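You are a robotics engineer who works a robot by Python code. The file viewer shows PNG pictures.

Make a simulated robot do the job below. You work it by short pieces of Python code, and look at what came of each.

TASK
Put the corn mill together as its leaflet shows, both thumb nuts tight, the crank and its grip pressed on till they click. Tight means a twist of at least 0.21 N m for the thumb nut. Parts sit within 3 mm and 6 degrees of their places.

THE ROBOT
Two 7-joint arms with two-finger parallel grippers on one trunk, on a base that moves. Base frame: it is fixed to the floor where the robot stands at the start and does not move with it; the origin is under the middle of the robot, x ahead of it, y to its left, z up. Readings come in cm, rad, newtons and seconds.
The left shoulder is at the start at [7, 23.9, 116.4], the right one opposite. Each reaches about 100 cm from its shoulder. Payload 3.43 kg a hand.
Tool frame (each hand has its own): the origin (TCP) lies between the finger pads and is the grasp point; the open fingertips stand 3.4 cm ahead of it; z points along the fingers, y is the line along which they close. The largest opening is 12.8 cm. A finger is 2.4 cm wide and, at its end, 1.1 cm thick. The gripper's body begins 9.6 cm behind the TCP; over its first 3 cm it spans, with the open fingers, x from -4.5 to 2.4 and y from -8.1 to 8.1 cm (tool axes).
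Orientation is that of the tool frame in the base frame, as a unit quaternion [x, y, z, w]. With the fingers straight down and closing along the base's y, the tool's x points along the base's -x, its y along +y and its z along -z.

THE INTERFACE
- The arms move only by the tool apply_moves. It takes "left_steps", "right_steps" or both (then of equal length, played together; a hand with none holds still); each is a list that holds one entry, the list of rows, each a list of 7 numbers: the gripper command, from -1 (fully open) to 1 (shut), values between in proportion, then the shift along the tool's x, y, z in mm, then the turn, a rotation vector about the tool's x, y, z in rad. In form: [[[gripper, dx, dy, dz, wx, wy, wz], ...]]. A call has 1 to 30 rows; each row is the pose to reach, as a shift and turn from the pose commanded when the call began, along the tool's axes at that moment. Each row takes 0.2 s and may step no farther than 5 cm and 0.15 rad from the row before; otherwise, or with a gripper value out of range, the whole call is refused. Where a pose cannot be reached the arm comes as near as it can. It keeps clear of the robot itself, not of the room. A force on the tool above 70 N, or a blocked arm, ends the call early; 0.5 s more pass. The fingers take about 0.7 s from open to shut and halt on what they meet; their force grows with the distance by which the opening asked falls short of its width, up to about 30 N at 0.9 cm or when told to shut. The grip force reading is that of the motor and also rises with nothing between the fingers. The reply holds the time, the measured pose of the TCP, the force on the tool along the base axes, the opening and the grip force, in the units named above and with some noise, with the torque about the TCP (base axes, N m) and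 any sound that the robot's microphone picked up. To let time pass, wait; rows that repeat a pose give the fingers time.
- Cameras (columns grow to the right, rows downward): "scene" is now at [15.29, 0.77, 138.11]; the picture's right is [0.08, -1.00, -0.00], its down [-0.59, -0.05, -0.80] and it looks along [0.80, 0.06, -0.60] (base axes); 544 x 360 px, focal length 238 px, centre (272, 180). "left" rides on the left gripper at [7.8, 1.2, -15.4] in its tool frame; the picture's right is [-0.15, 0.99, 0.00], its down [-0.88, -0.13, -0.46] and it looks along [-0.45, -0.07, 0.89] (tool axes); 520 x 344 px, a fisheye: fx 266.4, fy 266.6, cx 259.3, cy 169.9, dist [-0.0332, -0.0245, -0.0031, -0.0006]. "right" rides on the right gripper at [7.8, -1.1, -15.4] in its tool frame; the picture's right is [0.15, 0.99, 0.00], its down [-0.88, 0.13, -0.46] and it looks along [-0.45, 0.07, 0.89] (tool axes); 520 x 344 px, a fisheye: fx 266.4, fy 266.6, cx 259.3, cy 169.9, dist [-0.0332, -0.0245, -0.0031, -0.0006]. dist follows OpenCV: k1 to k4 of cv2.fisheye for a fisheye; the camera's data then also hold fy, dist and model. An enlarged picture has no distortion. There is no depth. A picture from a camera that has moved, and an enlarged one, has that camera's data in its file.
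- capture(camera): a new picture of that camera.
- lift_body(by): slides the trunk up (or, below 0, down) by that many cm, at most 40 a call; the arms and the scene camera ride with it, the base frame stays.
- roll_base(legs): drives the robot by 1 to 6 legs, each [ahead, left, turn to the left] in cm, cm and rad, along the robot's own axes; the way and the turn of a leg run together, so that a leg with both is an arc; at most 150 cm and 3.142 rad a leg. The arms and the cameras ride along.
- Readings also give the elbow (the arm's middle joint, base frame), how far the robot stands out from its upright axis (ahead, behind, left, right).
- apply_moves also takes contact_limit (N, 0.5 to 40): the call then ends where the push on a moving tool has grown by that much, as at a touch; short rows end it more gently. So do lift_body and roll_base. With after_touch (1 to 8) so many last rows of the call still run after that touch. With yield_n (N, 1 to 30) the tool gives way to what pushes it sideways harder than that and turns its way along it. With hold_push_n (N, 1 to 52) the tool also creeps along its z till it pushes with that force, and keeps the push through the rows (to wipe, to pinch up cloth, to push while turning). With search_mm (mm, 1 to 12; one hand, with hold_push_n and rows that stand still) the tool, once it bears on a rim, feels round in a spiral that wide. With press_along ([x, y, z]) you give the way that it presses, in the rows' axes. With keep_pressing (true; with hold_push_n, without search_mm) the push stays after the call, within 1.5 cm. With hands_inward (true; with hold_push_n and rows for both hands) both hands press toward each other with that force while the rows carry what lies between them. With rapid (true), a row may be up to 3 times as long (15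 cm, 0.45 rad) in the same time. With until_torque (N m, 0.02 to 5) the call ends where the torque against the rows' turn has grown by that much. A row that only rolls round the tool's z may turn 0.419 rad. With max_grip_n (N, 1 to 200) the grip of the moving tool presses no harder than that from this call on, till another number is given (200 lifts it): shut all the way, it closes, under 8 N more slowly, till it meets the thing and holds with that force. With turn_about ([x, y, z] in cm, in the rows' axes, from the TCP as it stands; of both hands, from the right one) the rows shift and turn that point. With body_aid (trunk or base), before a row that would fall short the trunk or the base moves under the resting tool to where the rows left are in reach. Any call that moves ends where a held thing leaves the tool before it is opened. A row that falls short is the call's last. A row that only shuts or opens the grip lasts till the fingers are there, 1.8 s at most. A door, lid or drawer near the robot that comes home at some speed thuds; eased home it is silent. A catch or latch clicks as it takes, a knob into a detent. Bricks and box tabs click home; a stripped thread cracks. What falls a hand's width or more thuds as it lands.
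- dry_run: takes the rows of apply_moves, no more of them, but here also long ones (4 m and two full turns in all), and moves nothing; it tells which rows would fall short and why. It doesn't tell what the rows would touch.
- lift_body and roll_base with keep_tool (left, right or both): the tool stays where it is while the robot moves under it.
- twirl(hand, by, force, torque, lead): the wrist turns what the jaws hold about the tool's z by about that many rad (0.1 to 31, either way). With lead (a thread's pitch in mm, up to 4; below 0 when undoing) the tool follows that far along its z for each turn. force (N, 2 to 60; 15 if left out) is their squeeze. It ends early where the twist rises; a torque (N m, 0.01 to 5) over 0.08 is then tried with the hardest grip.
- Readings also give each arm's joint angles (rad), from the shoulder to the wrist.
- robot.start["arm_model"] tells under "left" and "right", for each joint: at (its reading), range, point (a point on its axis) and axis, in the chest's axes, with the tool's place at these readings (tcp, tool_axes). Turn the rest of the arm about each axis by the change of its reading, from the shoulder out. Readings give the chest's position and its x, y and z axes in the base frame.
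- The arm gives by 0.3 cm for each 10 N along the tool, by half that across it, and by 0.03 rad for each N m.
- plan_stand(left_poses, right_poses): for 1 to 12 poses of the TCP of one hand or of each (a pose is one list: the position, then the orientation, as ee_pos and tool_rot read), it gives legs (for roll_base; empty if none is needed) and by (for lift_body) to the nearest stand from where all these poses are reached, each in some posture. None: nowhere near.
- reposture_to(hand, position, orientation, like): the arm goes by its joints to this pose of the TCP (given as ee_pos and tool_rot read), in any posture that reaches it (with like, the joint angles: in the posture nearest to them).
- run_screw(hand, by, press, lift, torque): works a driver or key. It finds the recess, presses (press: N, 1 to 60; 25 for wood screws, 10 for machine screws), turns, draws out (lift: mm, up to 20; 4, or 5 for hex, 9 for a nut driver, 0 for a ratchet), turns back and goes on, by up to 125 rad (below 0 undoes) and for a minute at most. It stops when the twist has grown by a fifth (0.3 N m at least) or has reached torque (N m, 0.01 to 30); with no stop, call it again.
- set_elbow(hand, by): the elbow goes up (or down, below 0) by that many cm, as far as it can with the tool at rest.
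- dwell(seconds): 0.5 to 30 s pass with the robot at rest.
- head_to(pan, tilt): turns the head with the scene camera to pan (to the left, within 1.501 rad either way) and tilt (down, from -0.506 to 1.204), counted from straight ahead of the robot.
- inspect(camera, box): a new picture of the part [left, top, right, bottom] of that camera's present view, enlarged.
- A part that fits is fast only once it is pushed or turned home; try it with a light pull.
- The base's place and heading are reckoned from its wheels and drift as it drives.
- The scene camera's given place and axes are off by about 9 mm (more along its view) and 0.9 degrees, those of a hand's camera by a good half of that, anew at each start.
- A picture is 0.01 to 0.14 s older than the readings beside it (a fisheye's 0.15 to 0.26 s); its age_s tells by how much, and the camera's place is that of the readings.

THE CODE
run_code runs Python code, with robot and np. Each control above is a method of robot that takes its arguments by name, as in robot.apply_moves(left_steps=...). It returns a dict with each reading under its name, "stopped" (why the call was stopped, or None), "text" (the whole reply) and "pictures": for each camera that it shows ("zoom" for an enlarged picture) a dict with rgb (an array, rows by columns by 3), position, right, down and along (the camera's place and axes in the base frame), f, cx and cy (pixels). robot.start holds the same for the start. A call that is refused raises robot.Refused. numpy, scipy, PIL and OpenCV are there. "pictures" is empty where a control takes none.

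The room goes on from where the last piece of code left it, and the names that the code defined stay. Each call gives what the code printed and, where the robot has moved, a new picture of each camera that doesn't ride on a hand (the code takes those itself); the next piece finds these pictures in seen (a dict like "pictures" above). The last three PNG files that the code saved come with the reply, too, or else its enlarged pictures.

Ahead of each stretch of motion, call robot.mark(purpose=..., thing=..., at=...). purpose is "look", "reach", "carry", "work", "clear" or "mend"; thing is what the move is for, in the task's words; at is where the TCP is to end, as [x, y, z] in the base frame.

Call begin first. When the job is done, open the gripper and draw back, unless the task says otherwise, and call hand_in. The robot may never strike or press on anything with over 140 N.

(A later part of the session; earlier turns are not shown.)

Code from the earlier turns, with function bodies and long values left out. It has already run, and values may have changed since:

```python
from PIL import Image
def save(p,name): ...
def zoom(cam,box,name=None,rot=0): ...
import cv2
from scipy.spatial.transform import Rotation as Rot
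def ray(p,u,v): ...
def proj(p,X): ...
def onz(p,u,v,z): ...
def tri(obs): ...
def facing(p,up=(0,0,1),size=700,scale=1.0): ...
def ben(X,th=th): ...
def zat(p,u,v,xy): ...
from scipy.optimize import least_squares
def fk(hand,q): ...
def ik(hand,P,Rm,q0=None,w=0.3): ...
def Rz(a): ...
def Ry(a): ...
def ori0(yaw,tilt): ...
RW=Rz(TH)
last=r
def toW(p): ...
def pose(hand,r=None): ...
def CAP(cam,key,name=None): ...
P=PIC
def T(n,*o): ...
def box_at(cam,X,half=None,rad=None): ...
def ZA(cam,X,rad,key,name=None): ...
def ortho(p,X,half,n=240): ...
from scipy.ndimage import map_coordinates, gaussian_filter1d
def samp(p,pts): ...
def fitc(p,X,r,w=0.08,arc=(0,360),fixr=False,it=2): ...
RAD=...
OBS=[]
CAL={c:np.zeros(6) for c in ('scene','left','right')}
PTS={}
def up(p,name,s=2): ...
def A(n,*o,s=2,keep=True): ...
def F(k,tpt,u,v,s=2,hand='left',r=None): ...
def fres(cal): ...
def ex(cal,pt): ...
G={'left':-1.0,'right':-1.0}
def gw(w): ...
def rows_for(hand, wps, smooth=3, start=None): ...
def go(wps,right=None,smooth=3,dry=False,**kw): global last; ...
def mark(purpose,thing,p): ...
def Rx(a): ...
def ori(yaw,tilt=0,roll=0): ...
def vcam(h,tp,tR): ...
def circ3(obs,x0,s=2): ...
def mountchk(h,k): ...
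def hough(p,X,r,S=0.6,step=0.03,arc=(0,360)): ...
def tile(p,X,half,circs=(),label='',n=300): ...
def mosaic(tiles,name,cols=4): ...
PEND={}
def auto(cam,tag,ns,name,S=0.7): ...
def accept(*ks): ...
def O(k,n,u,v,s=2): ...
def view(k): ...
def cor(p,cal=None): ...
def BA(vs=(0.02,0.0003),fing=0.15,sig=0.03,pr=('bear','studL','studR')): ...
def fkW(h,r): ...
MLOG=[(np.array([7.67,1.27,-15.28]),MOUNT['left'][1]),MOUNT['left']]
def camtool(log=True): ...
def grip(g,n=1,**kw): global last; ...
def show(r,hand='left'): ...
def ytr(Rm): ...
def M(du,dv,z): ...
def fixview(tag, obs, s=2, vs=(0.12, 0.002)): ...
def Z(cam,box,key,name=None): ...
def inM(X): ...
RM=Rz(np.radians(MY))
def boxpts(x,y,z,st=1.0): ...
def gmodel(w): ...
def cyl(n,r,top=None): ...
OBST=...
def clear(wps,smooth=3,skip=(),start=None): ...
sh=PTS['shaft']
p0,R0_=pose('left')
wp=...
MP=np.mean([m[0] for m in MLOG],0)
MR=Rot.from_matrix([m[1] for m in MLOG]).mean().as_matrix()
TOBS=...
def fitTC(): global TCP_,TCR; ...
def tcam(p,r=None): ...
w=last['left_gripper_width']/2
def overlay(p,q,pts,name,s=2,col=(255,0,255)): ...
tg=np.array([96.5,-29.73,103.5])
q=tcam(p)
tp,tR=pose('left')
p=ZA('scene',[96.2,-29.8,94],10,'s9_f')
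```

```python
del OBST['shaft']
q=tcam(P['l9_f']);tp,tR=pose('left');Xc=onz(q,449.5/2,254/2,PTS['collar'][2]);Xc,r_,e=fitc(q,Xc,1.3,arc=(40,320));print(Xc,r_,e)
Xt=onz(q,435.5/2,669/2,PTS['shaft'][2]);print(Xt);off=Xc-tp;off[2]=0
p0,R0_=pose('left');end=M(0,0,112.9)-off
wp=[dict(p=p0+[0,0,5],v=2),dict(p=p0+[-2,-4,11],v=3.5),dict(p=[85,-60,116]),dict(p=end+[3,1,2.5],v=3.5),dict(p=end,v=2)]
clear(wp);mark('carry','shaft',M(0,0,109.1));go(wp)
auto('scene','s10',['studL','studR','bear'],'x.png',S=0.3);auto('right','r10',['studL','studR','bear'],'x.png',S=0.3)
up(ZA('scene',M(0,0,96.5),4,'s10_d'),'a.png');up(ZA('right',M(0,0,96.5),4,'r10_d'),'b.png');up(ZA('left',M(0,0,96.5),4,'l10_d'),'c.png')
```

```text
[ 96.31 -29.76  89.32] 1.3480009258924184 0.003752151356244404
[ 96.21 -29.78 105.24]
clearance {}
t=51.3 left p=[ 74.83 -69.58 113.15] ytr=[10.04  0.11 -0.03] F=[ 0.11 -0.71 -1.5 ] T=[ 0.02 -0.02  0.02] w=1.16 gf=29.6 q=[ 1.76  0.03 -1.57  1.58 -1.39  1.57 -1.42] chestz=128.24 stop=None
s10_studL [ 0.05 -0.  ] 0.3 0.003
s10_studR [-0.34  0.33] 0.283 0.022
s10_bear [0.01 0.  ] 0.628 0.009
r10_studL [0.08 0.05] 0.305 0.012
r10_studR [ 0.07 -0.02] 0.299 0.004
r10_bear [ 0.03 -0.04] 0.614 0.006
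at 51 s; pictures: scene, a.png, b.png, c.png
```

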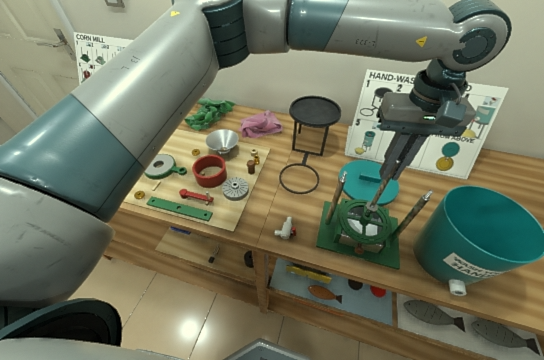

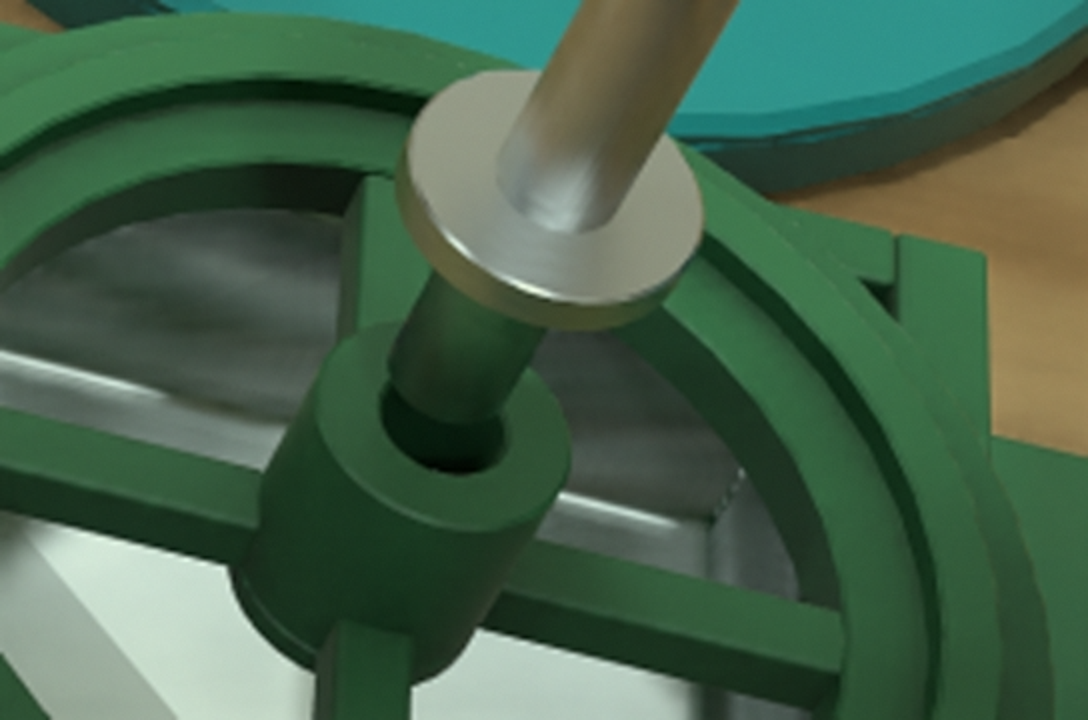

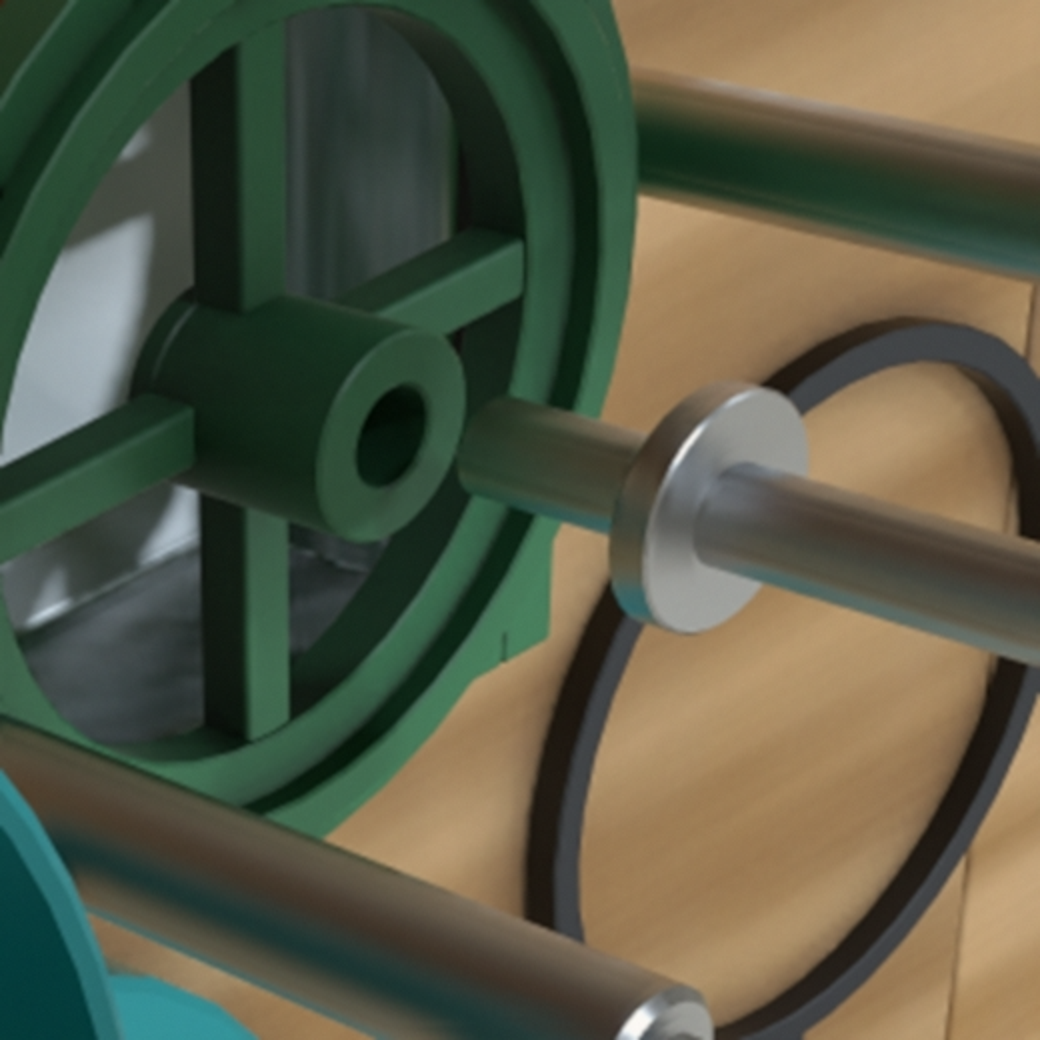

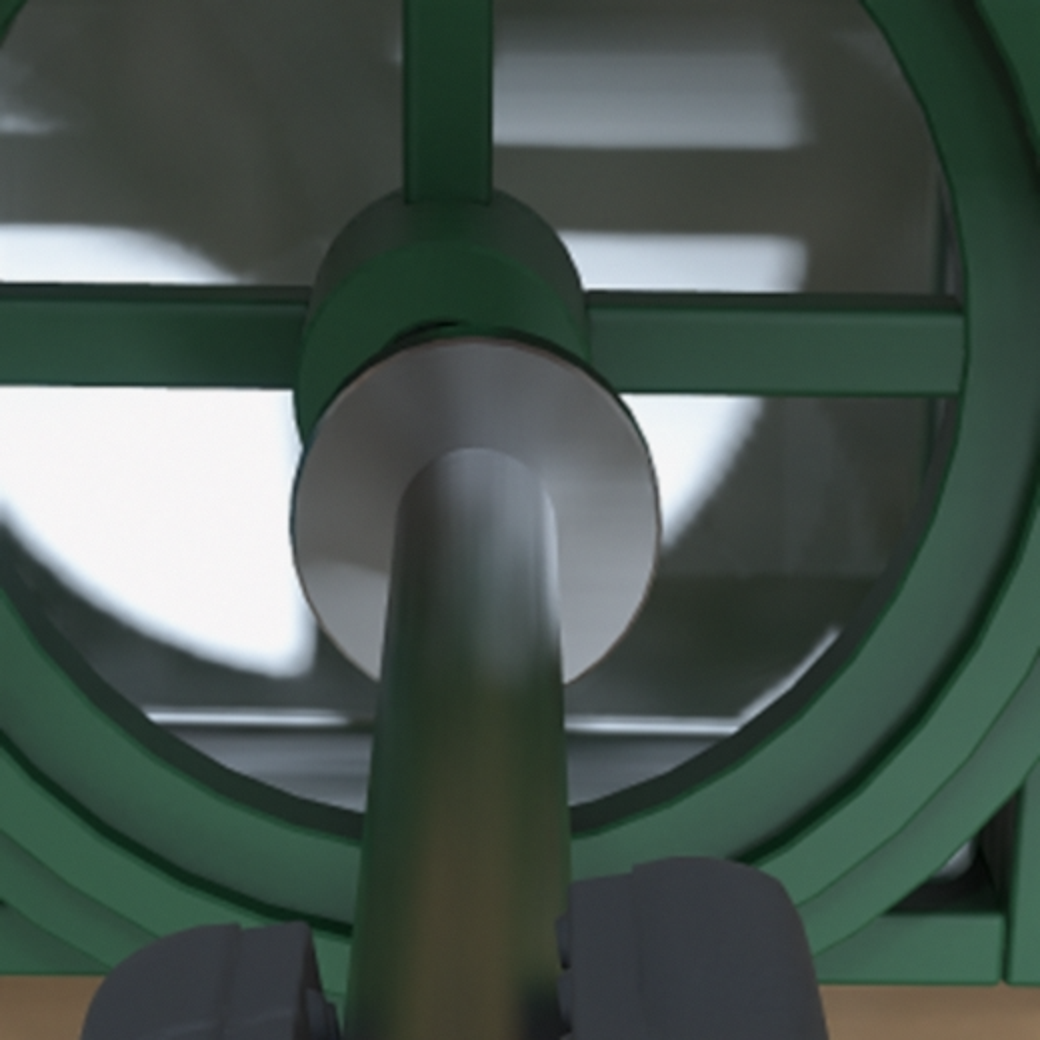

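```python
PEND.pop('s10_studR')
fixview('s10',[]);fixview('r10',[])
def cc(k,u,v,z,r,arc=(0,360),w=0.08,s=2,fixr=False):
    q=cor(P[k]);X=onz(q,(u+.5)/s-.5,(v+.5)/s-.5,z);X2,r_,e=fitc(q,X,r,w=w,arc=arc,fixr=fixr);print(' ',k,inM(X2),'moved',(X2-X)[:2],round(r_,3),round(e,3));return (q,*proj(q,X2)[0])
X=A('c',('s10_d',556,187),('r10_d',724,511),keep=False);print(inM(X))
o=[cc('s10_d',556,187,X[2],1.33),cc('r10_d',724,511,X[2],1.33)];X,e=tri(o);print(inM(X),e)
o=[cc('s10_d',444,423,94.54,.62,arc=(90,270)),cc('r10_d',392,435,94.54,.62)];Xb,e=tri(o);print(inM(Xb),e)
q=tcam(P['l10_d']);tp,tR=pose('left');Xc,r_,e=fitc(q,onz(q,476/2,525/2,tp[2]-14.03),1.33,arc=(40,320));print(Xc-tp,r_)
up(ZA('scene',M(0,0,108),8,'s10_e'),'a.png');up(ZA('right',M(0,0,108),8,'r10_e'),'b.png')
```

```text
s10 before [0.03 0.01] after [0.01 0.01] off [0.   0.03 0.03] [-0.    0.   -0.03]
r10 before [0.07 0.08 0.05] after [0.01 0.01 0.01] off [ 0.05 -0.08  0.06] [-0.01  0.   -0.03]
c [ 74.47 -69.44  99.18] [0.11, 0.11]
[-0.21  0.28 99.18]
  s10_d [-0.31  0.31 99.18] moved [0.03 0.02] 1.382 0.008
  r10_d [-0.05  0.39 99.18] moved [0.02 0.02] 1.393 0.011
[-0.18  0.3  99.19] [0.1, 0.1]
  s10_d [ 0.04 -0.02 94.54] moved [0.03 0.  ] 0.654 0.007
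  r10_d [-0.01  0.   94.54] moved [ 0.01 -0.02] 0.612 0.007
[ 0.   -0.01 94.56] [0.02, 0.02]
[ -0.43  -0.1  -14.03] 1.3770155789079803
at 51 s; pictures: a.png, b.png
```

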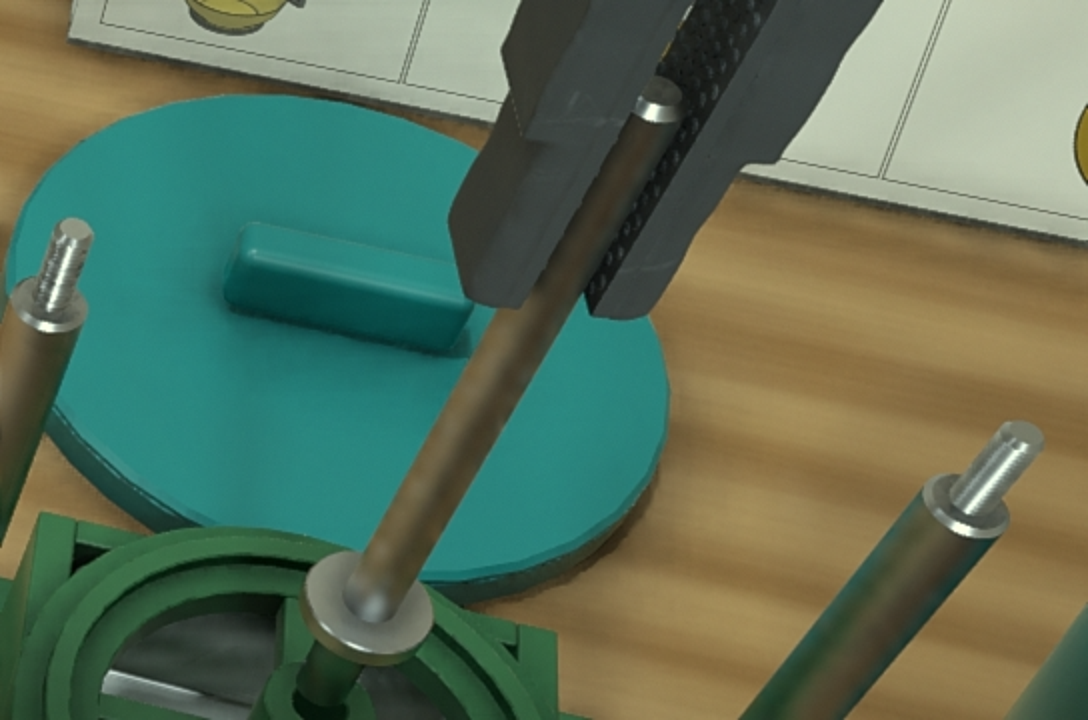

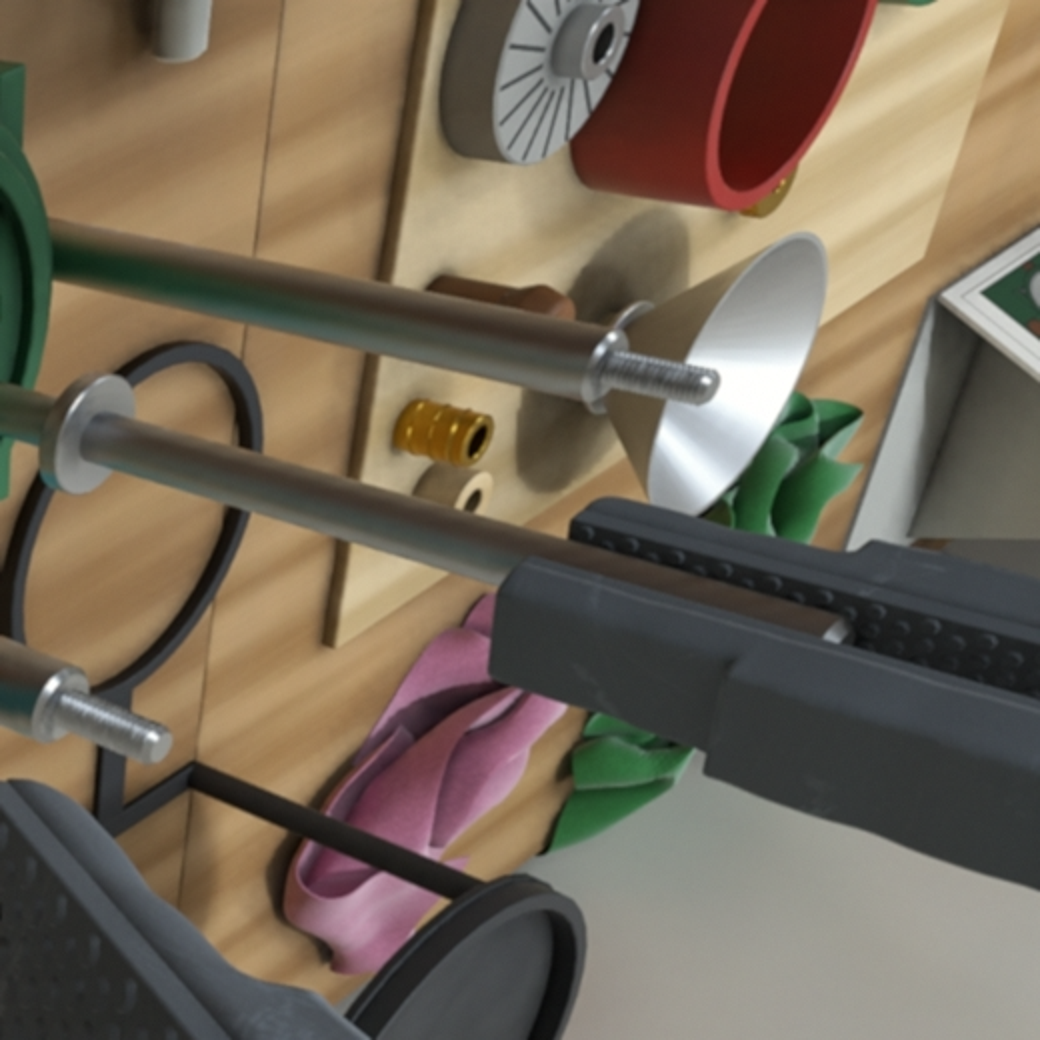

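```python
def dwell(s=0.5):
    global last
    last=robot.dwell(seconds=s);show(last)
dwell()
def findc(k,X,r,S=0.5,arc=(0,360),w=0.07,fixr=False,pr=True):
    q=cor(P[k]);X1=hough(q,X,r,S,arc=arc);X2,r_,e=fitc(q,X1,r,w=w,arc=arc,fixr=fixr)
    if pr: print(' ',k,inM(X2),round(r_,3),round(e,3))
    TILES.append(tile(q,X2,r+0.8,[(X2,r_)],k));return (q,*proj(q,X2)[0])
TILES=[]
auto('scene','s11',['studL','bear'],'x.png',S=0.2);auto('right','r11',['studL','studR','bear'],'x.png',S=0.2);fixview('s11',[]);fixview('r11',[])
ZA('scene',M(0,0,97),4,'s11_d');ZA('right',M(0,0,97),4,'r11_d')
X,e=tri([findc(k,M(-0.3,0.3,99.15),1.38) for k in ('s11_d','r11_d')]);print(inM(X),e);mosaic(TILES,'a.png')
print('top',inM(onz(cor(P['s10_e']),659/2,91/2,X[2]+15.92)));print(camtool()[0])
```

```text
t=51.8 left p=[ 74.85 -69.58 113.14] ytr=[10.04  0.11 -0.03] F=[-0.23  0.22 -2.4 ] T=[0.01 0.   0.01] w=1.16 gf=30.5 q=[ 1.76  0.03 -1.57  1.58 -1.39  1.57 -1.42] chestz=128.24 stop=None
    left_mean force : [0.02, 0.23, -1.79]
    right_mean force : [0.16, 0.38, 0.44]
s11_studL [ 0.04 -0.01] 0.301 0.004
s11_bear [ 0.01 -0.01] 0.629 0.011
r11_studL [0.08 0.02] 0.299 0.012
r11_studR [ 0.06 -0.04] 0.299 0.004
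r11_bear [ 0.03 -0.05] 0.612 0.007
s11 before [0.03 0.01] after [0.01 0.01] off [0.   0.03 0.03] [ 0.   -0.   -0.03]
r11 before [0.06 0.08 0.06] after [0.01 0.01 0.01] off [ 0.05 -0.07  0.06] [-0.01  0.01 -0.03]
  s11_d [-0.3   0.32 99.15] 1.388 0.006
  r11_d [-0.32  0.22 99.15] 1.389 0.014
[-0.26  0.31 99.09] [0.01, 0.01]
top [ -0.27   0.27 115.01]
[ 74.91 -69.51 113.19]
at 52 s; pictures: scene, x.png, a.png
```

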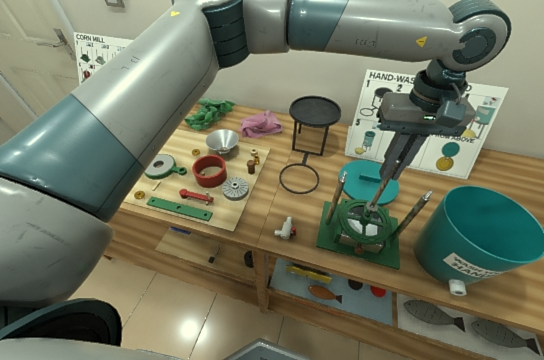

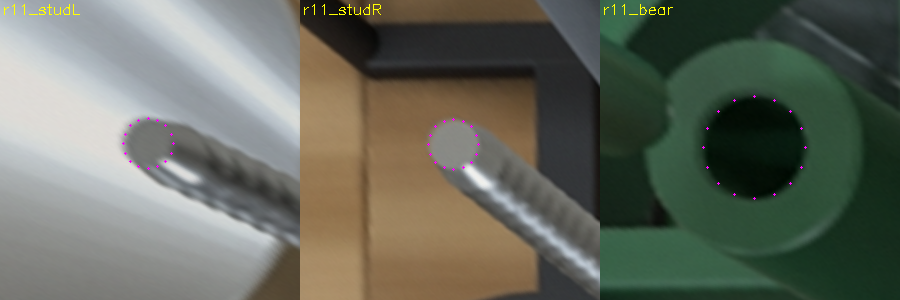

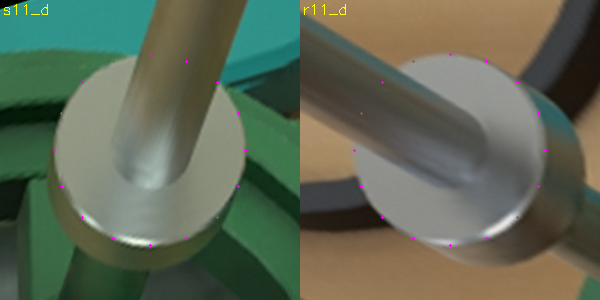

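```python
OBS[:]=[o for o in OBS if view(o[0])!='l8']
def go(wps,smooth=3,hold=0,dry=False,**kw):
    global last
    rl,pl_=rows_for('left',wps,smooth); rl+=[rl[-1]]*hold
    if dry: print('rows',len(rl),robot.dry_run(left_steps=[rl])['text']);return
    last=robot.apply_moves(left_steps=[rl],**kw);G['left']=rl[-1][0];show(last);return last
def show(r,hand='left'):
    p,Rm=pose(hand,r); F_=RW.T@np.array(r.get(hand+'_mean force',r[hand+'_contact_force']));Tq=RW.T@np.array(r[hand+'_torque'])
    print(f"t={r['time_s']} p={p} ytr={ytr(Rm)} F={F_} T={Tq} w={r[hand+'_gripper_width']} gf={r[hand+'_gripper_force']} q={np.array(r[hand+'_joint angles'])} cz={r['chest position'][2]} stop={r['stopped']}")
    std=set(robot.start.keys())
    for k in r:
        if k not in std and k!='taken' and 'joints allow' not in k and 'mean force' not in k: print('   ',k,':',r[k])
NV=[11]
def newviews(s=('studL','bear'),r=('studL','studR','bear')):
    import io,contextlib
    NV[0]+=1;n=NV[0];TILES.clear()
    for cam,ns in (('scene',s),('right',r)):
        if ns:
            with contextlib.redirect_stdout(io.StringIO()): auto(cam,cam[0]+str(n),ns,'/tmp/x.png',S=0.15)
            fixview(cam[0]+str(n),[])
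    return 's%d_'%n,'r%d_'%n,'l%d_'%n
p0,R0_=pose('left');d=RM@[0.26,-0.31,0]
go([dict(p=p0+d+[0,0,-0.9],v=0.6)],smooth=1,hold=1)
s,r_,l=newviews();ZA('scene',M(0,0,97),4,s+'d');ZA('right',M(0,0,97),4,r_+'d')
X,e=tri([findc(k+'d',M(0,0,98.2),1.38) for k in (s,r_)]);print(inM(X),e,camtool()[0]);up(P[r_+'d'],'a.png')
```

```text
t=52.9 p=[ 75.27 -69.86 112.18] ytr=[10.04  0.14  0.07] F=[ 0.91 -0.42 -2.  ] T=[ 0.04 -0.01 -0.01] w=1.16 gf=29.9 q=[ 1.75  0.02 -1.58  1.57 -1.4   1.56 -1.43] cz=128.24 stop=None
s12 before [0.03 0.03] after [0. 0.] off [0.01 0.02 0.02] [-0.   -0.02  0.01]
r12 before [0.06 0.06 0.04] after [0.   0.01 0.  ] off [ 0.03 -0.05  0.03] [ 0.   -0.02 -0.02]
  s12_d [ 0.03 -0.02 98.2 ] 1.385 0.007
  r12_d [ 0.06 -0.05 98.2 ] 1.395 0.008
[ 0.07 -0.02 98.18] [0.01, 0.01] [ 75.12 -69.86 112.24]
at 53 s; pictures: scene, x.png, a.png
```

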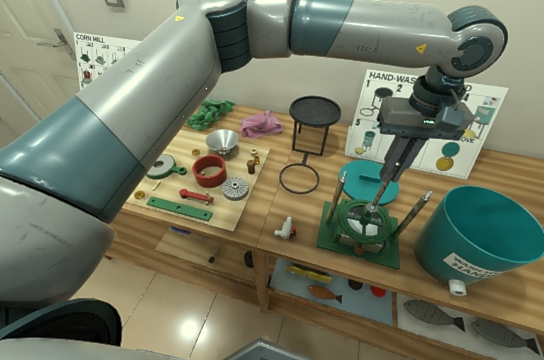

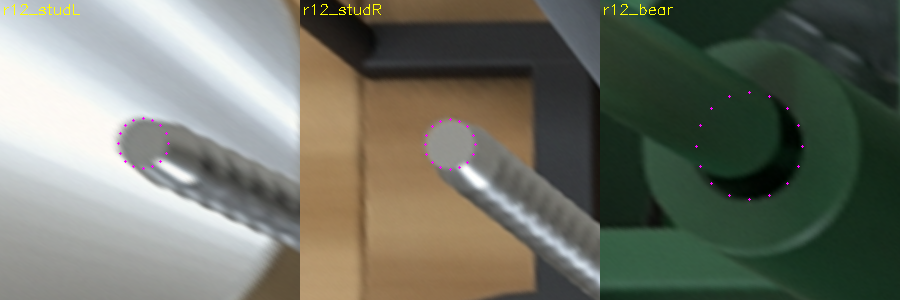

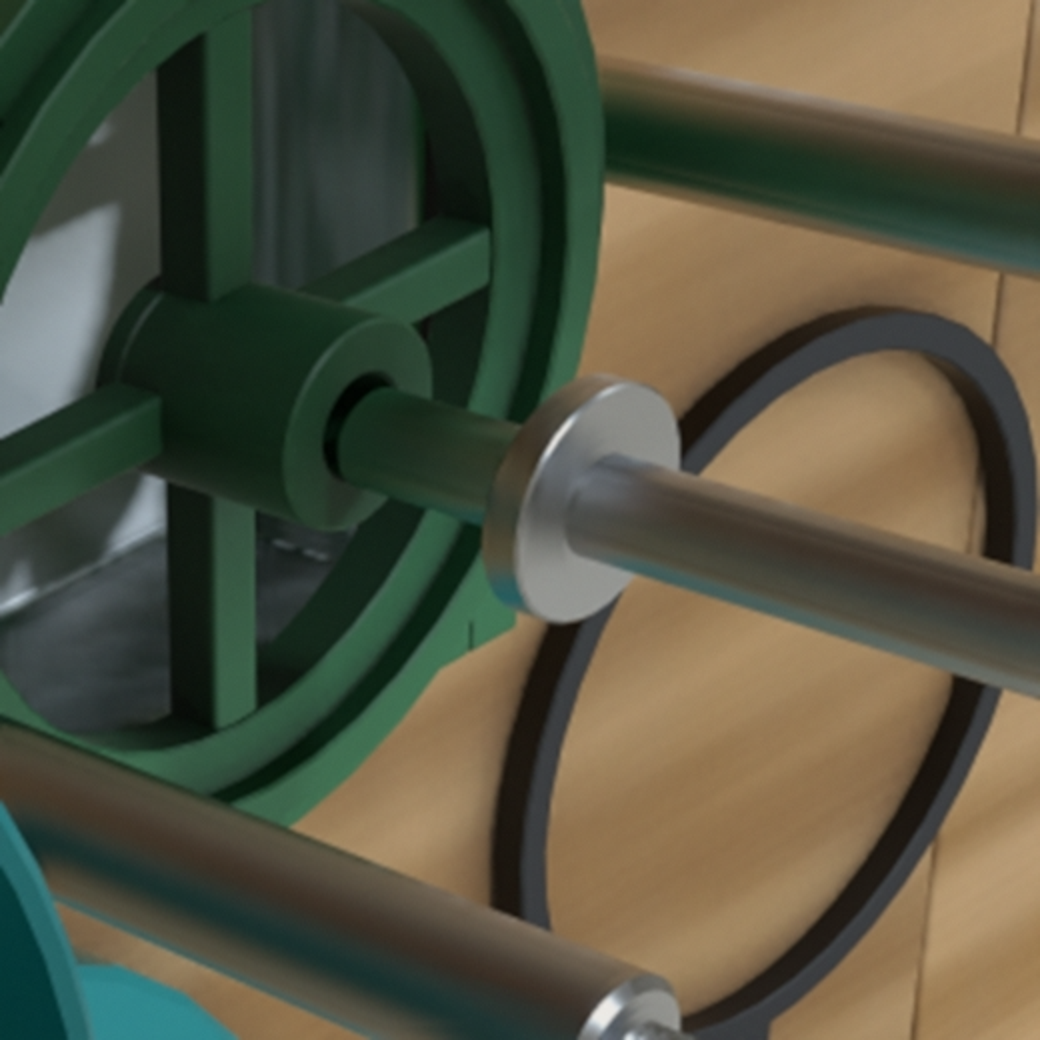

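```python
def mosaic(tiles,name,cols=4):
    if name.startswith('/tmp') or not tiles: return
    tiles=list(tiles); cols=min(cols,len(tiles))
    while len(tiles)%cols: tiles.append(np.zeros_like(tiles[0]))
    Image.fromarray(np.vstack([np.hstack(tiles[i:i+cols]) for i in range(0,len(tiles),cols)])).save(name)
p0,R0_=pose('left');d=RM@[-0.06,0.01,0]
go([dict(p=p0+d+[0,0,-0.5],v=0.3),dict(p=p0+d+[0,0,-2.8],v=0.5),dict(p=p0+d+[0,0,-3.4],v=0.2)],smooth=1,hold=1,contact_limit=6)
s,r_,l=newviews(s=('studL',),r=('studL','studR'));ZA('scene',M(0,0,95),4,s+'d');ZA('right',M(0,0,95),4,r_+'d')
X,e=tri([findc(k+'d',M(0,0,pose('left')[0][2]-14.0),1.38) for k in (s,r_)]);print(inM(X),e,camtool()[0]);up(P[r_+'d'],'a.png')
```

```text
t=55.7 p=[ 75.09 -69.79 109.39] ytr=[10.04  0.14  0.07] F=[0.7  0.56 1.  ] T=[ 0.17 -0.02 -0.02] w=1.16 gf=30.4 q=[ 1.71  0.02 -1.61  1.58 -1.44  1.53 -1.42] cz=128.23 stop=stopped in row 11 (left hand): the force on the tool changed by as much as was asked; the commanded pose now lies on the row's line, as far along as the tool got
    stopped in row 11 (left hand) : the force on the tool changed by as much as was asked; the commanded pose now lies on the row's line, as far along as the tool got
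s13 before [0.03] after [0.] off [-0.    0.02  0.  ] [-0.01 -0.    0.  ]
r13 before [0.09 0.11] after [0.01 0.01] off [ 0.07 -0.08  0.02] [ 0.02 -0.01 -0.02]
  s13_d [-0.14  0.02 95.39] 1.376 0.007
  r13_d [-0.13 -0.21 95.39] 1.391 0.006
[-0.02 -0.03 95.23] [0.0, 0.0] [ 75.25 -69.94 109.44]
at 56 s; pictures: scene, a.png
```

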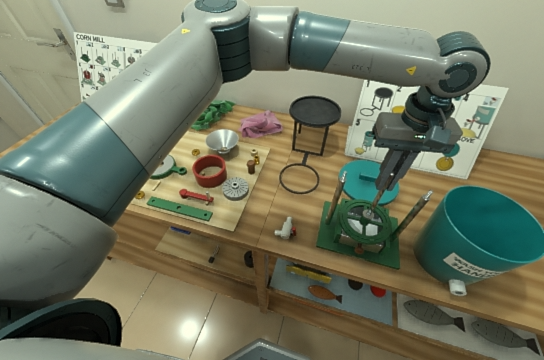

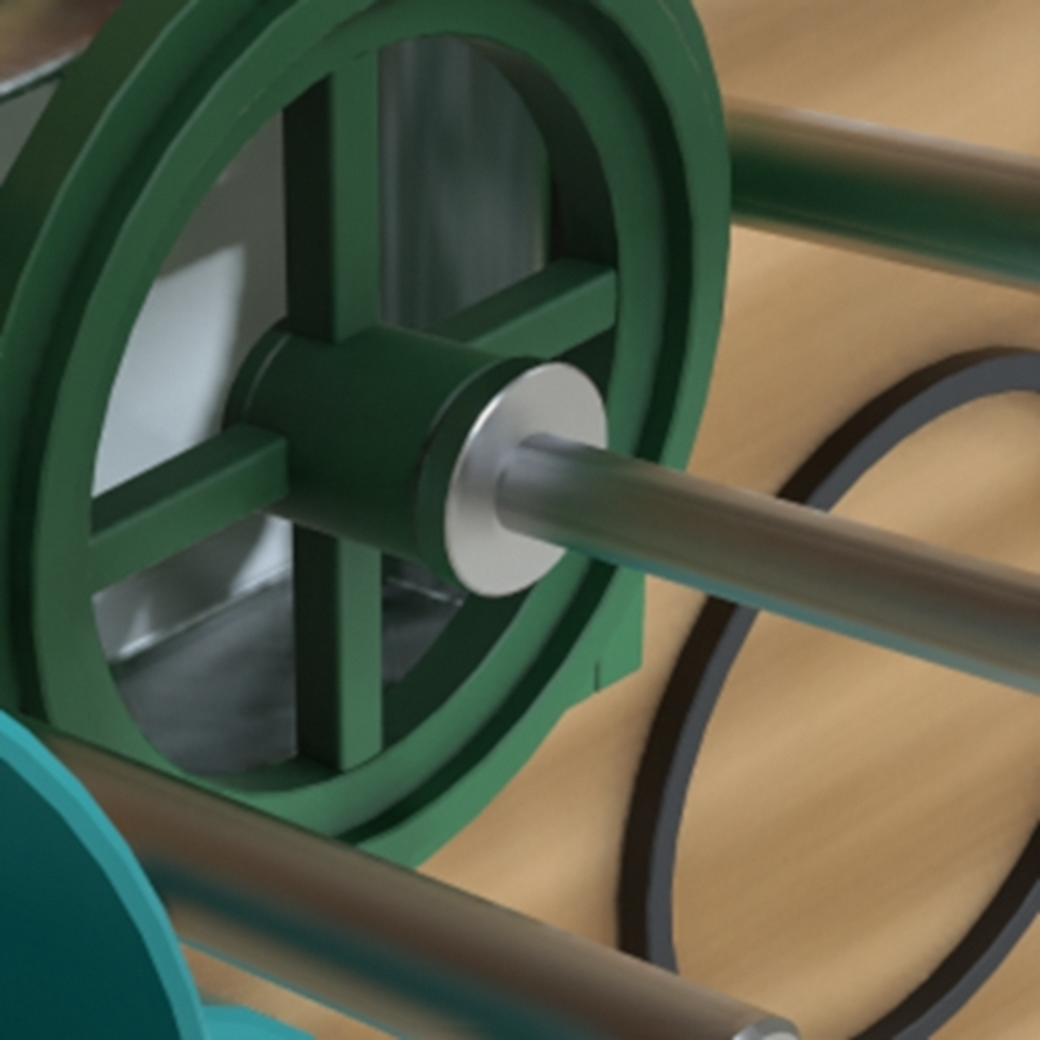

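```python
BA(vs=(0.08,0.001),fing=0.1,pr=('bear','burr','ring','screw','ub','earL','earR','hub','pin','brL','brM','brR','nut1','nut2','boardBR','drFNb'))
fitTC()
MY=np.degrees(np.arctan2(PTS['studR'][0]-PTS['studL'][0],PTS['studL'][1]-PTS['studR'][1]));RM=Rz(np.radians(MY));print(MY)
def zscan(k,xy,r,z0,z1,arc,n=120):
    q=cor(P[k]);an=np.radians(np.linspace(*arc,40));zs=np.linspace(z0,z1,n)
    pts=np.stack([np.broadcast_to(xy[0]+r*np.cos(an),(n,40)),np.broadcast_to(xy[1]+r*np.sin(an),(n,40)),np.broadcast_to(zs[:,None],(n,40))],-1)
    g=np.linalg.norm(gaussian_filter1d(samp(q,pts),1.5,axis=0,order=1),axis=2).mean(1)
    from scipy.signal import find_peaks
    pk,_=find_peaks(g,height=0.2*g.max());print(k,[(round(float(zs[i]),2),round(float(g[i]),1)) for i in pk])
TILES.clear()
b=PTS['burr'].copy();b[2]=88.2
X,e=tri([findc(k,b,4.1,S=0.3,w=0.12,pr=True) for k in ('s0_burr','l0_burr','r0_burr')]);print('disc top',X,e)
zscan('s0_burr',X,4.15,85,89,(180,240));zscan('r0_burr',X,4.15,85,89,(215,275))
zscan('s0_ring',PTS['ring'],5.42,85,92,(185,225))
OBST.update(shaftM=(PTS['bear'][0],PTS['bear'][1],0.62,111.2),crankend=(71.0,-25.5,1.2,88),rest=(71,-25,1.6,87.2),burr=cyl('burr',4.15,88.3),ring=cyl('ring',5.45))
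TL=-22.5
def gpose(xy,zlow,yaw,tilt=TL,x0=-0.4):
    Rm=ori(yaw,tilt);p=np.array([xy[0],xy[1],0.])-Rm@np.array([x0,0,3.4]);p[2]=zlow+3.4*np.cos(np.radians(tilt))+1.2*abs(np.sin(np.radians(tilt)));return p,Rm
g0=G['left'];G['left']=gw(9.6)
for y in (25,35,45,55,65,80):
    p,Rm=gpose(X,86.3,y);print(y,end=' ');clear([dict(p=p)],start=(p+[0,0,6],Rm),skip=('burr',))
G['left']=g0;mosaic(TILES,'a.png')
```

```text
scene [0.25 0.48 0.36] [-0.2   0.2  -0.58] sd [0.12 0.12 0.12] [0.1  0.09 0.09]
left [0.2  0.18 0.36] [-0.32  0.45  0.31] sd [0.08 0.09 0.1 ] [0.09 0.07 0.08]
right [0.44 0.3  0.84] [-0.16 -0.53  0.44] sd [0.12 0.1  0.11] [0.08 0.08 0.08]
  l0 [-0.01  0.04  0.07] [-0.02 -0.01  0.06] rms 0.029
  l1 [-0.03 -0.1  -0.03] [ 0.01  0.01 -0.06] rms 0.032
  l3 [ 0.06  0.06 -0.03] [-0.01  0.01  0.01] rms 0.01
  r0 [0.02 0.01 0.02] [-0.02 -0.04 -0.03] rms 0.032
  r1 [ 0.    0.01 -0.  ] [0.02 0.03 0.04] rms 0.013
  s0 [0.01 0.01 0.  ] [-0.    0.   -0.01] rms 0.03
 finger offs {'L0': array([-0.11, -0.06, -0.06]), 'R0': array([0.02, 0.18, 0.09])} cost 68.5 span 17.932568261039258
  bear [ 74.68 -69.72  94.54] sd [0.08 0.08 0.1 ]
  burr [ 77.84 -30.26  89.17] sd [0.07 0.07 0.11]
  ring [ 81.24 -19.64  90.91] sd [0.07 0.07 0.12]
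  screw [ 92.14 -32.32  88.71] sd [0.09 0.07 0.14]
  ub [79.13 -0.57 87.92] sd [0.08 0.08 0.12]
  earL [78.79  8.38 87.54] sd [0.09 0.09 0.12]
  earR [79.47 -9.54 87.54] sd [0.08 0.07 0.11]
  hub [ 70.93 -15.45  88.22] sd [0.07 0.08 0.12]
  pin [ 71.12 -24.4   91.03] sd [0.07 0.07 0.12]
  brL [65.65 -7.62 86.77] sd [0.07 0.08 0.11]
  brM [ 65.84 -16.59  86.77] sd [0.07 0.07 0.11]
  brR [ 66.03 -25.55  86.77] sd [0.07 0.06 0.11]
  nut1 [66.3  -2.02 87.14] sd [0.08 0.08 0.12]
  nut2 [89.63 -9.01 87.14] sd [0.08 0.08 0.12]
  boardBR [101.68 -34.58  85.71] sd [0.12 0.08 0.16]
  drFNb [89.85 -2.05 86.02] sd [0.1  0.11 0.14]
cam in tool [  7.26   1.31 -14.89] prior [  7.42   1.35 -15.03] res [0.02 0.06 0.02 0.06 0.04 0.04]
0.6365714183003316
  s0_burr [ 3.36 39.3  88.2 ] 4.151 0.011
  l0_burr [ 3.53 39.34 88.2 ] 4.111 0.016
  r0_burr [ 3.48 39.18 88.2 ] 4.154 0.012
disc top [ 77.82 -30.28  87.92] [0.03, 0.02, 0.02]
s0_burr [(87.89, 13.0), (88.19, 4.3)]
r0_burr [(85.84, 6.0), (87.89, 12.2), (88.13, 6.0), (88.7, 2.5)]
s0_ring [(85.88, 5.5), (91.0, 19.8), (91.76, 16.2)]
25 clearance {'ring': -0.1, 'grip': 2.8, 'pin': 2.6, 'crankend': 1.8, 'rest': 1.4}
35 clearance {'ring': 0.7, 'grip': 1.8, 'pin': 2.2, 'crankend': 1.1, 'rest': 0.9}
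45 clearance {'ring': 1.6, 'grip': 0.9, 'pin': 1.7, 'crankend': 1.1, 'rest': 1.0}
55 clearance {'ring': 2.4, 'grip': 0.7, 'pin': 1.7, 'crankend': 1.2, 'rest': 1.1}
65 clearance {'ring': 3.3, 'grip': 1.1, 'pin': 1.4, 'crankend': 1.0, 'rest': 1.0}
80 clearance {'ring': 3.3, 'grip': 1.4, 'pin': 1.5, 'crankend': 1.4, 'rest': 1.7}
at 56 s; pictures: a.png
```

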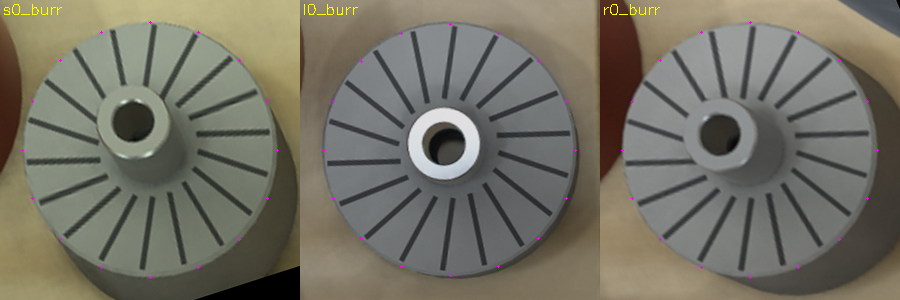

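```python
gp,gR=gpose(PTS['burr'],86.15,44)
p0,R0_=pose('left')
mark('clear','shaft',p0+[0,0,7])
grip(gw(4))
wp=[dict(p=p0+[0.5,0,7.5],v=3.5),dict(p=p0+[3,14,8],R=ori(18,-5),g=gw(7)),dict(p=gp+[0,-3,13],R=gR,g=gw(9.6)),dict(p=gp+[0,0,6],v=3.5)]
if clear(wp)>0.8:
    mark('reach','lower burr',gp);go(wp,hold=1)
def relc(n,r,z=None,rad=None,S=0.5,arc=(0,360),X=None,w=0.07):
    NV[0]+=1;k='l%d_%s'%(NV[0],n);X=np.array(PTS[n] if X is None else X,float)
    if z is not None: X[2]=z
    p=ZA('left',X,rad or r+1.5,k);q=tcam(p);X1=hough(q,X,r,S,arc=arc);X2,r_,e=fitc(q,X1,r,w=w,arc=arc)
    print(' ',k,X2,'d',(X2-X)[:2],'r',round(r_,3),round(e,3));TILES.append(tile(q,X2,r+0.8,[(X2,r_)],k));return X2
TILES.clear();Xb=relc('burr',0.68);relc('burr',4.15,z=87.92);relc('ring',5.42);relc('screw',.7);mosaic(TILES,'a.png');CAP('left','lx','b.png');print(camtool()[0])
```

```text
t=56.5 p=[ 75.21 -69.85 109.36] ytr=[10.04  0.14  0.07] F=[ 0.31  0.57 -0.23] T=[0.02 0.01 0.  ] w=3.96 gf=0.1 q=[ 1.71  0.02 -1.61  1.58 -1.44  1.53 -1.42] cz=128.24 stop=None
clearance {'postL': 4.4, 'postR': 4.0, 'ring': 3.8, 'burr': 3.9, 'grip': 3.4, 'pin': 2.9, 'shaftM': 0.7, 'crankend': 4.6}
  l14_burr [ 77.86 -30.58  89.17] d [ 0.03 -0.32] r 0.649 0.004
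  l15_burr [ 77.87 -30.57  87.92] d [ 0.03 -0.31] r 4.161 0.012
  l16_ring [ 81.21 -20.06  90.91] d [-0.03 -0.42] r 5.361 0.009
  l17_screw [ 92.15 -32.46  88.71] d [ 0.   -0.14] r 0.666 0.015
[ 75.12 -69.87 109.28]
at 57 s; pictures: scene, a.png, b.png
```

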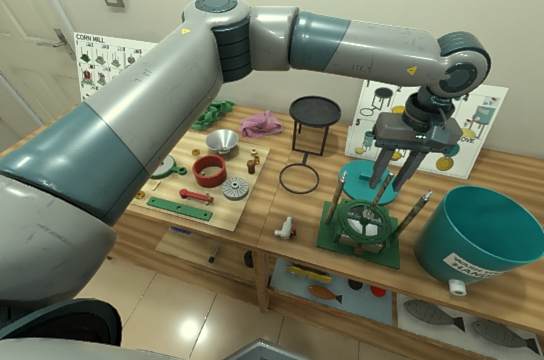

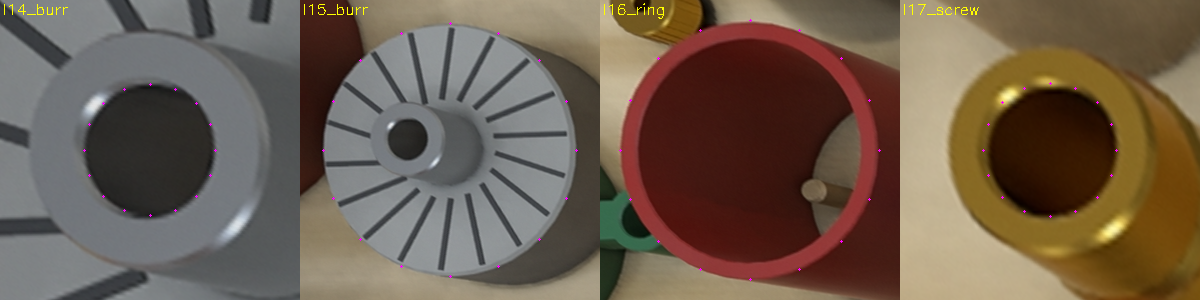

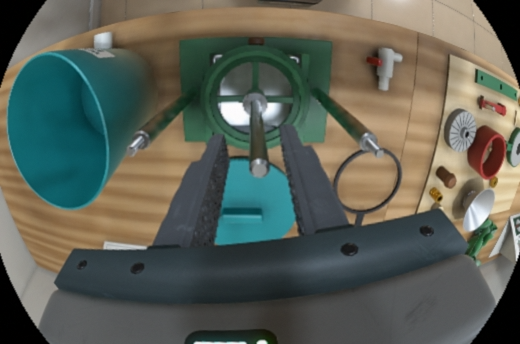

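```python
auto('left','l18',['studL','studR','brL','brR','brM','ring'],'/tmp/x',S=0.5);accept(*['l18_'+n for n in ['studL','studR','brL','brR','brM','ring']])
p0,R0_=pose('left')
wp=[dict(p=p0+[0.5,0,9],v=3.5),dict(p=p0+[3,14,8],R=ori(18,-5),g=gw(7)),dict(p=gp+[0,-3,13],R=gR,g=gw(9.6)),dict(p=gp+[0,0,6],v=3.5)]
assert clear(wp)>0.8
mark('reach','lower burr',gp);go(wp,hold=1)
TILES.clear();Xb=relc('burr',0.68);relc('burr',4.15,z=87.92);relc('screw',.7);mosaic(TILES,'a.png');CAP('left','lx','b.png');print(camtool()[0],gp)
```

```text
l18_studL [-0.15 -0.08] 0.297 0.002
l18_studR [-0.47  0.36] 0.275 0.024
l18_brL [-0.18 -0.46] 0.475 0.021
l18_brR [-0.13 -0.27] 0.503 0.003
l18_brM [-0.15 -0.34] 0.693 0.005
l18_ring [-0.21 -0.28] 5.366 0.008
clearance {'postL': 4.4, 'postR': 4.0, 'ring': 3.8, 'burr': 3.9, 'grip': 3.4, 'pin': 2.9, 'shaftM': 1.1, 'crankend': 4.6}
t=60.6 p=[ 78.63 -29.5   95.41] ytr=[ 43.7  -22.88  -0.16] F=[-0.15  0.62  0.2 ] T=[ 0.   -0.02  0.02] w=9.6 gf=0.0 q=[ 1.39  0.87 -1.58  1.6  -1.29  1.46 -1.69] cz=128.35 stop=None
  l18_burr [ 77.88 -30.04  89.17] d [0.04 0.22] r 0.686 0.0
  l19_burr [ 77.94 -30.2   87.92] d [0.1  0.06] r 4.16 0.024
  l20_screw [ 91.62 -32.    88.71] d [-0.52  0.32] r 0.693 0.029
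[ 78.6  -29.64  95.63] [ 78.51 -29.61  89.75]
at 61 s; pictures: scene, a.png, b.png
```

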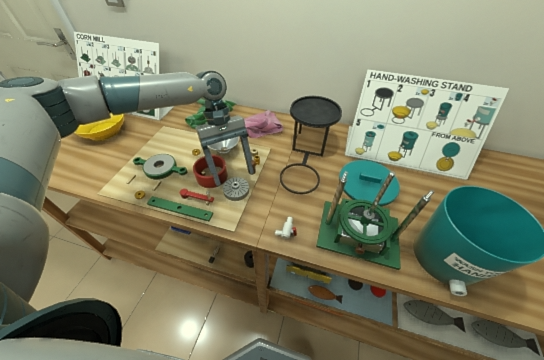

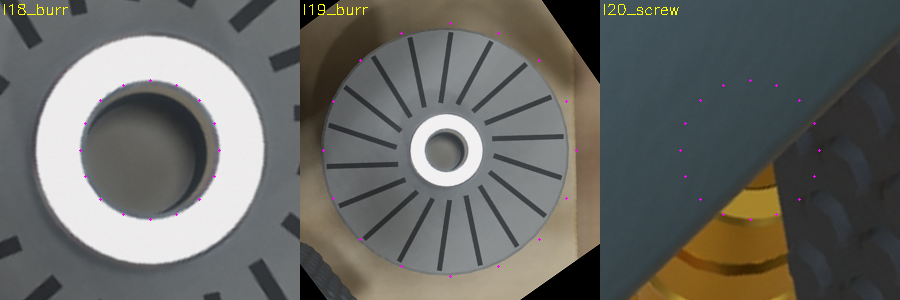

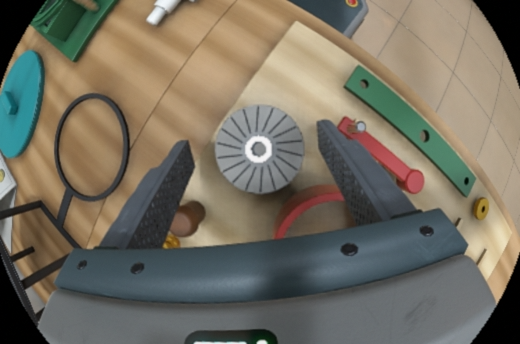

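```python
OBS[:]=[o for o in OBS if o[0] not in('l18_studR','l18_brL')]
def truetool(ns,extra=(),S=0.4,name='/tmp/x',keep=False):
    NV[0]+=1;tag='l%d'%NV[0];auto('left',tag,ns,name,S=S);fixview(tag,list(extra))
    ks=[k for k in PEND if view(k)==tag];q=cor(P[ks[0]])
    if keep: accept(*ks)
    Rm=Rot.from_matrix(np.stack([q['right'],q['down'],q['along']],1)@TCR.T).as_matrix();p=q['position']-Rm@TCP_
    print('true tool',p,ytr(Rm),'minus reading',p-pose('left')[0]);return p,Rm
RAD.update(burr=0.68,hub=1.03,pin=0.32)
tp,tR=truetool(['burr','brL','brM','brR','pin','hub'],name='a.png')
w=last['left_gripper_width']/2
p=ZA('scene',tp-[0,0,4],7,'s21_f');overlay(p,cor(p),[tp+tR@np.array([a,b,3.4]) for a in (1.2,-1.2) for b in (w,-w)]+[PTS['burr']],'b.png')
p=ZA('right',tp-[0,0,4],7,'r21_f');overlay(p,cor(p),[tp+tR@np.array([a,b,3.4]) for a in (1.2,-1.2) for b in (w,-w)]+[PTS['burr']],'c.png')
```

```text
l21_burr [-0.05  0.04] 0.698 0.0
l21_brL [-0.02 -0.08] 0.508 0.004
l21_brM [-0.   -0.04] 0.709 0.007
l21_brR [-0.  0.] 0.51 0.004
l21_pin [0.   0.03] 0.347 0.0
l21_hub [-0.08  0.1 ] 1.053 0.022
l21 before [0.06 0.07 0.04 0.01 0.03 0.11] after [0.02 0.02 0.02 0.01 0.03 0.11] off [-0.09  0.01 -0.06] [0.01 0.06 0.1 ]
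true tool [ 78.55 -29.72  95.89] [ 43.53 -22.85  -0.14] minus reading [-0.08 -0.22  0.48]
at 61 s; pictures: a.png, b.png, c.png
```

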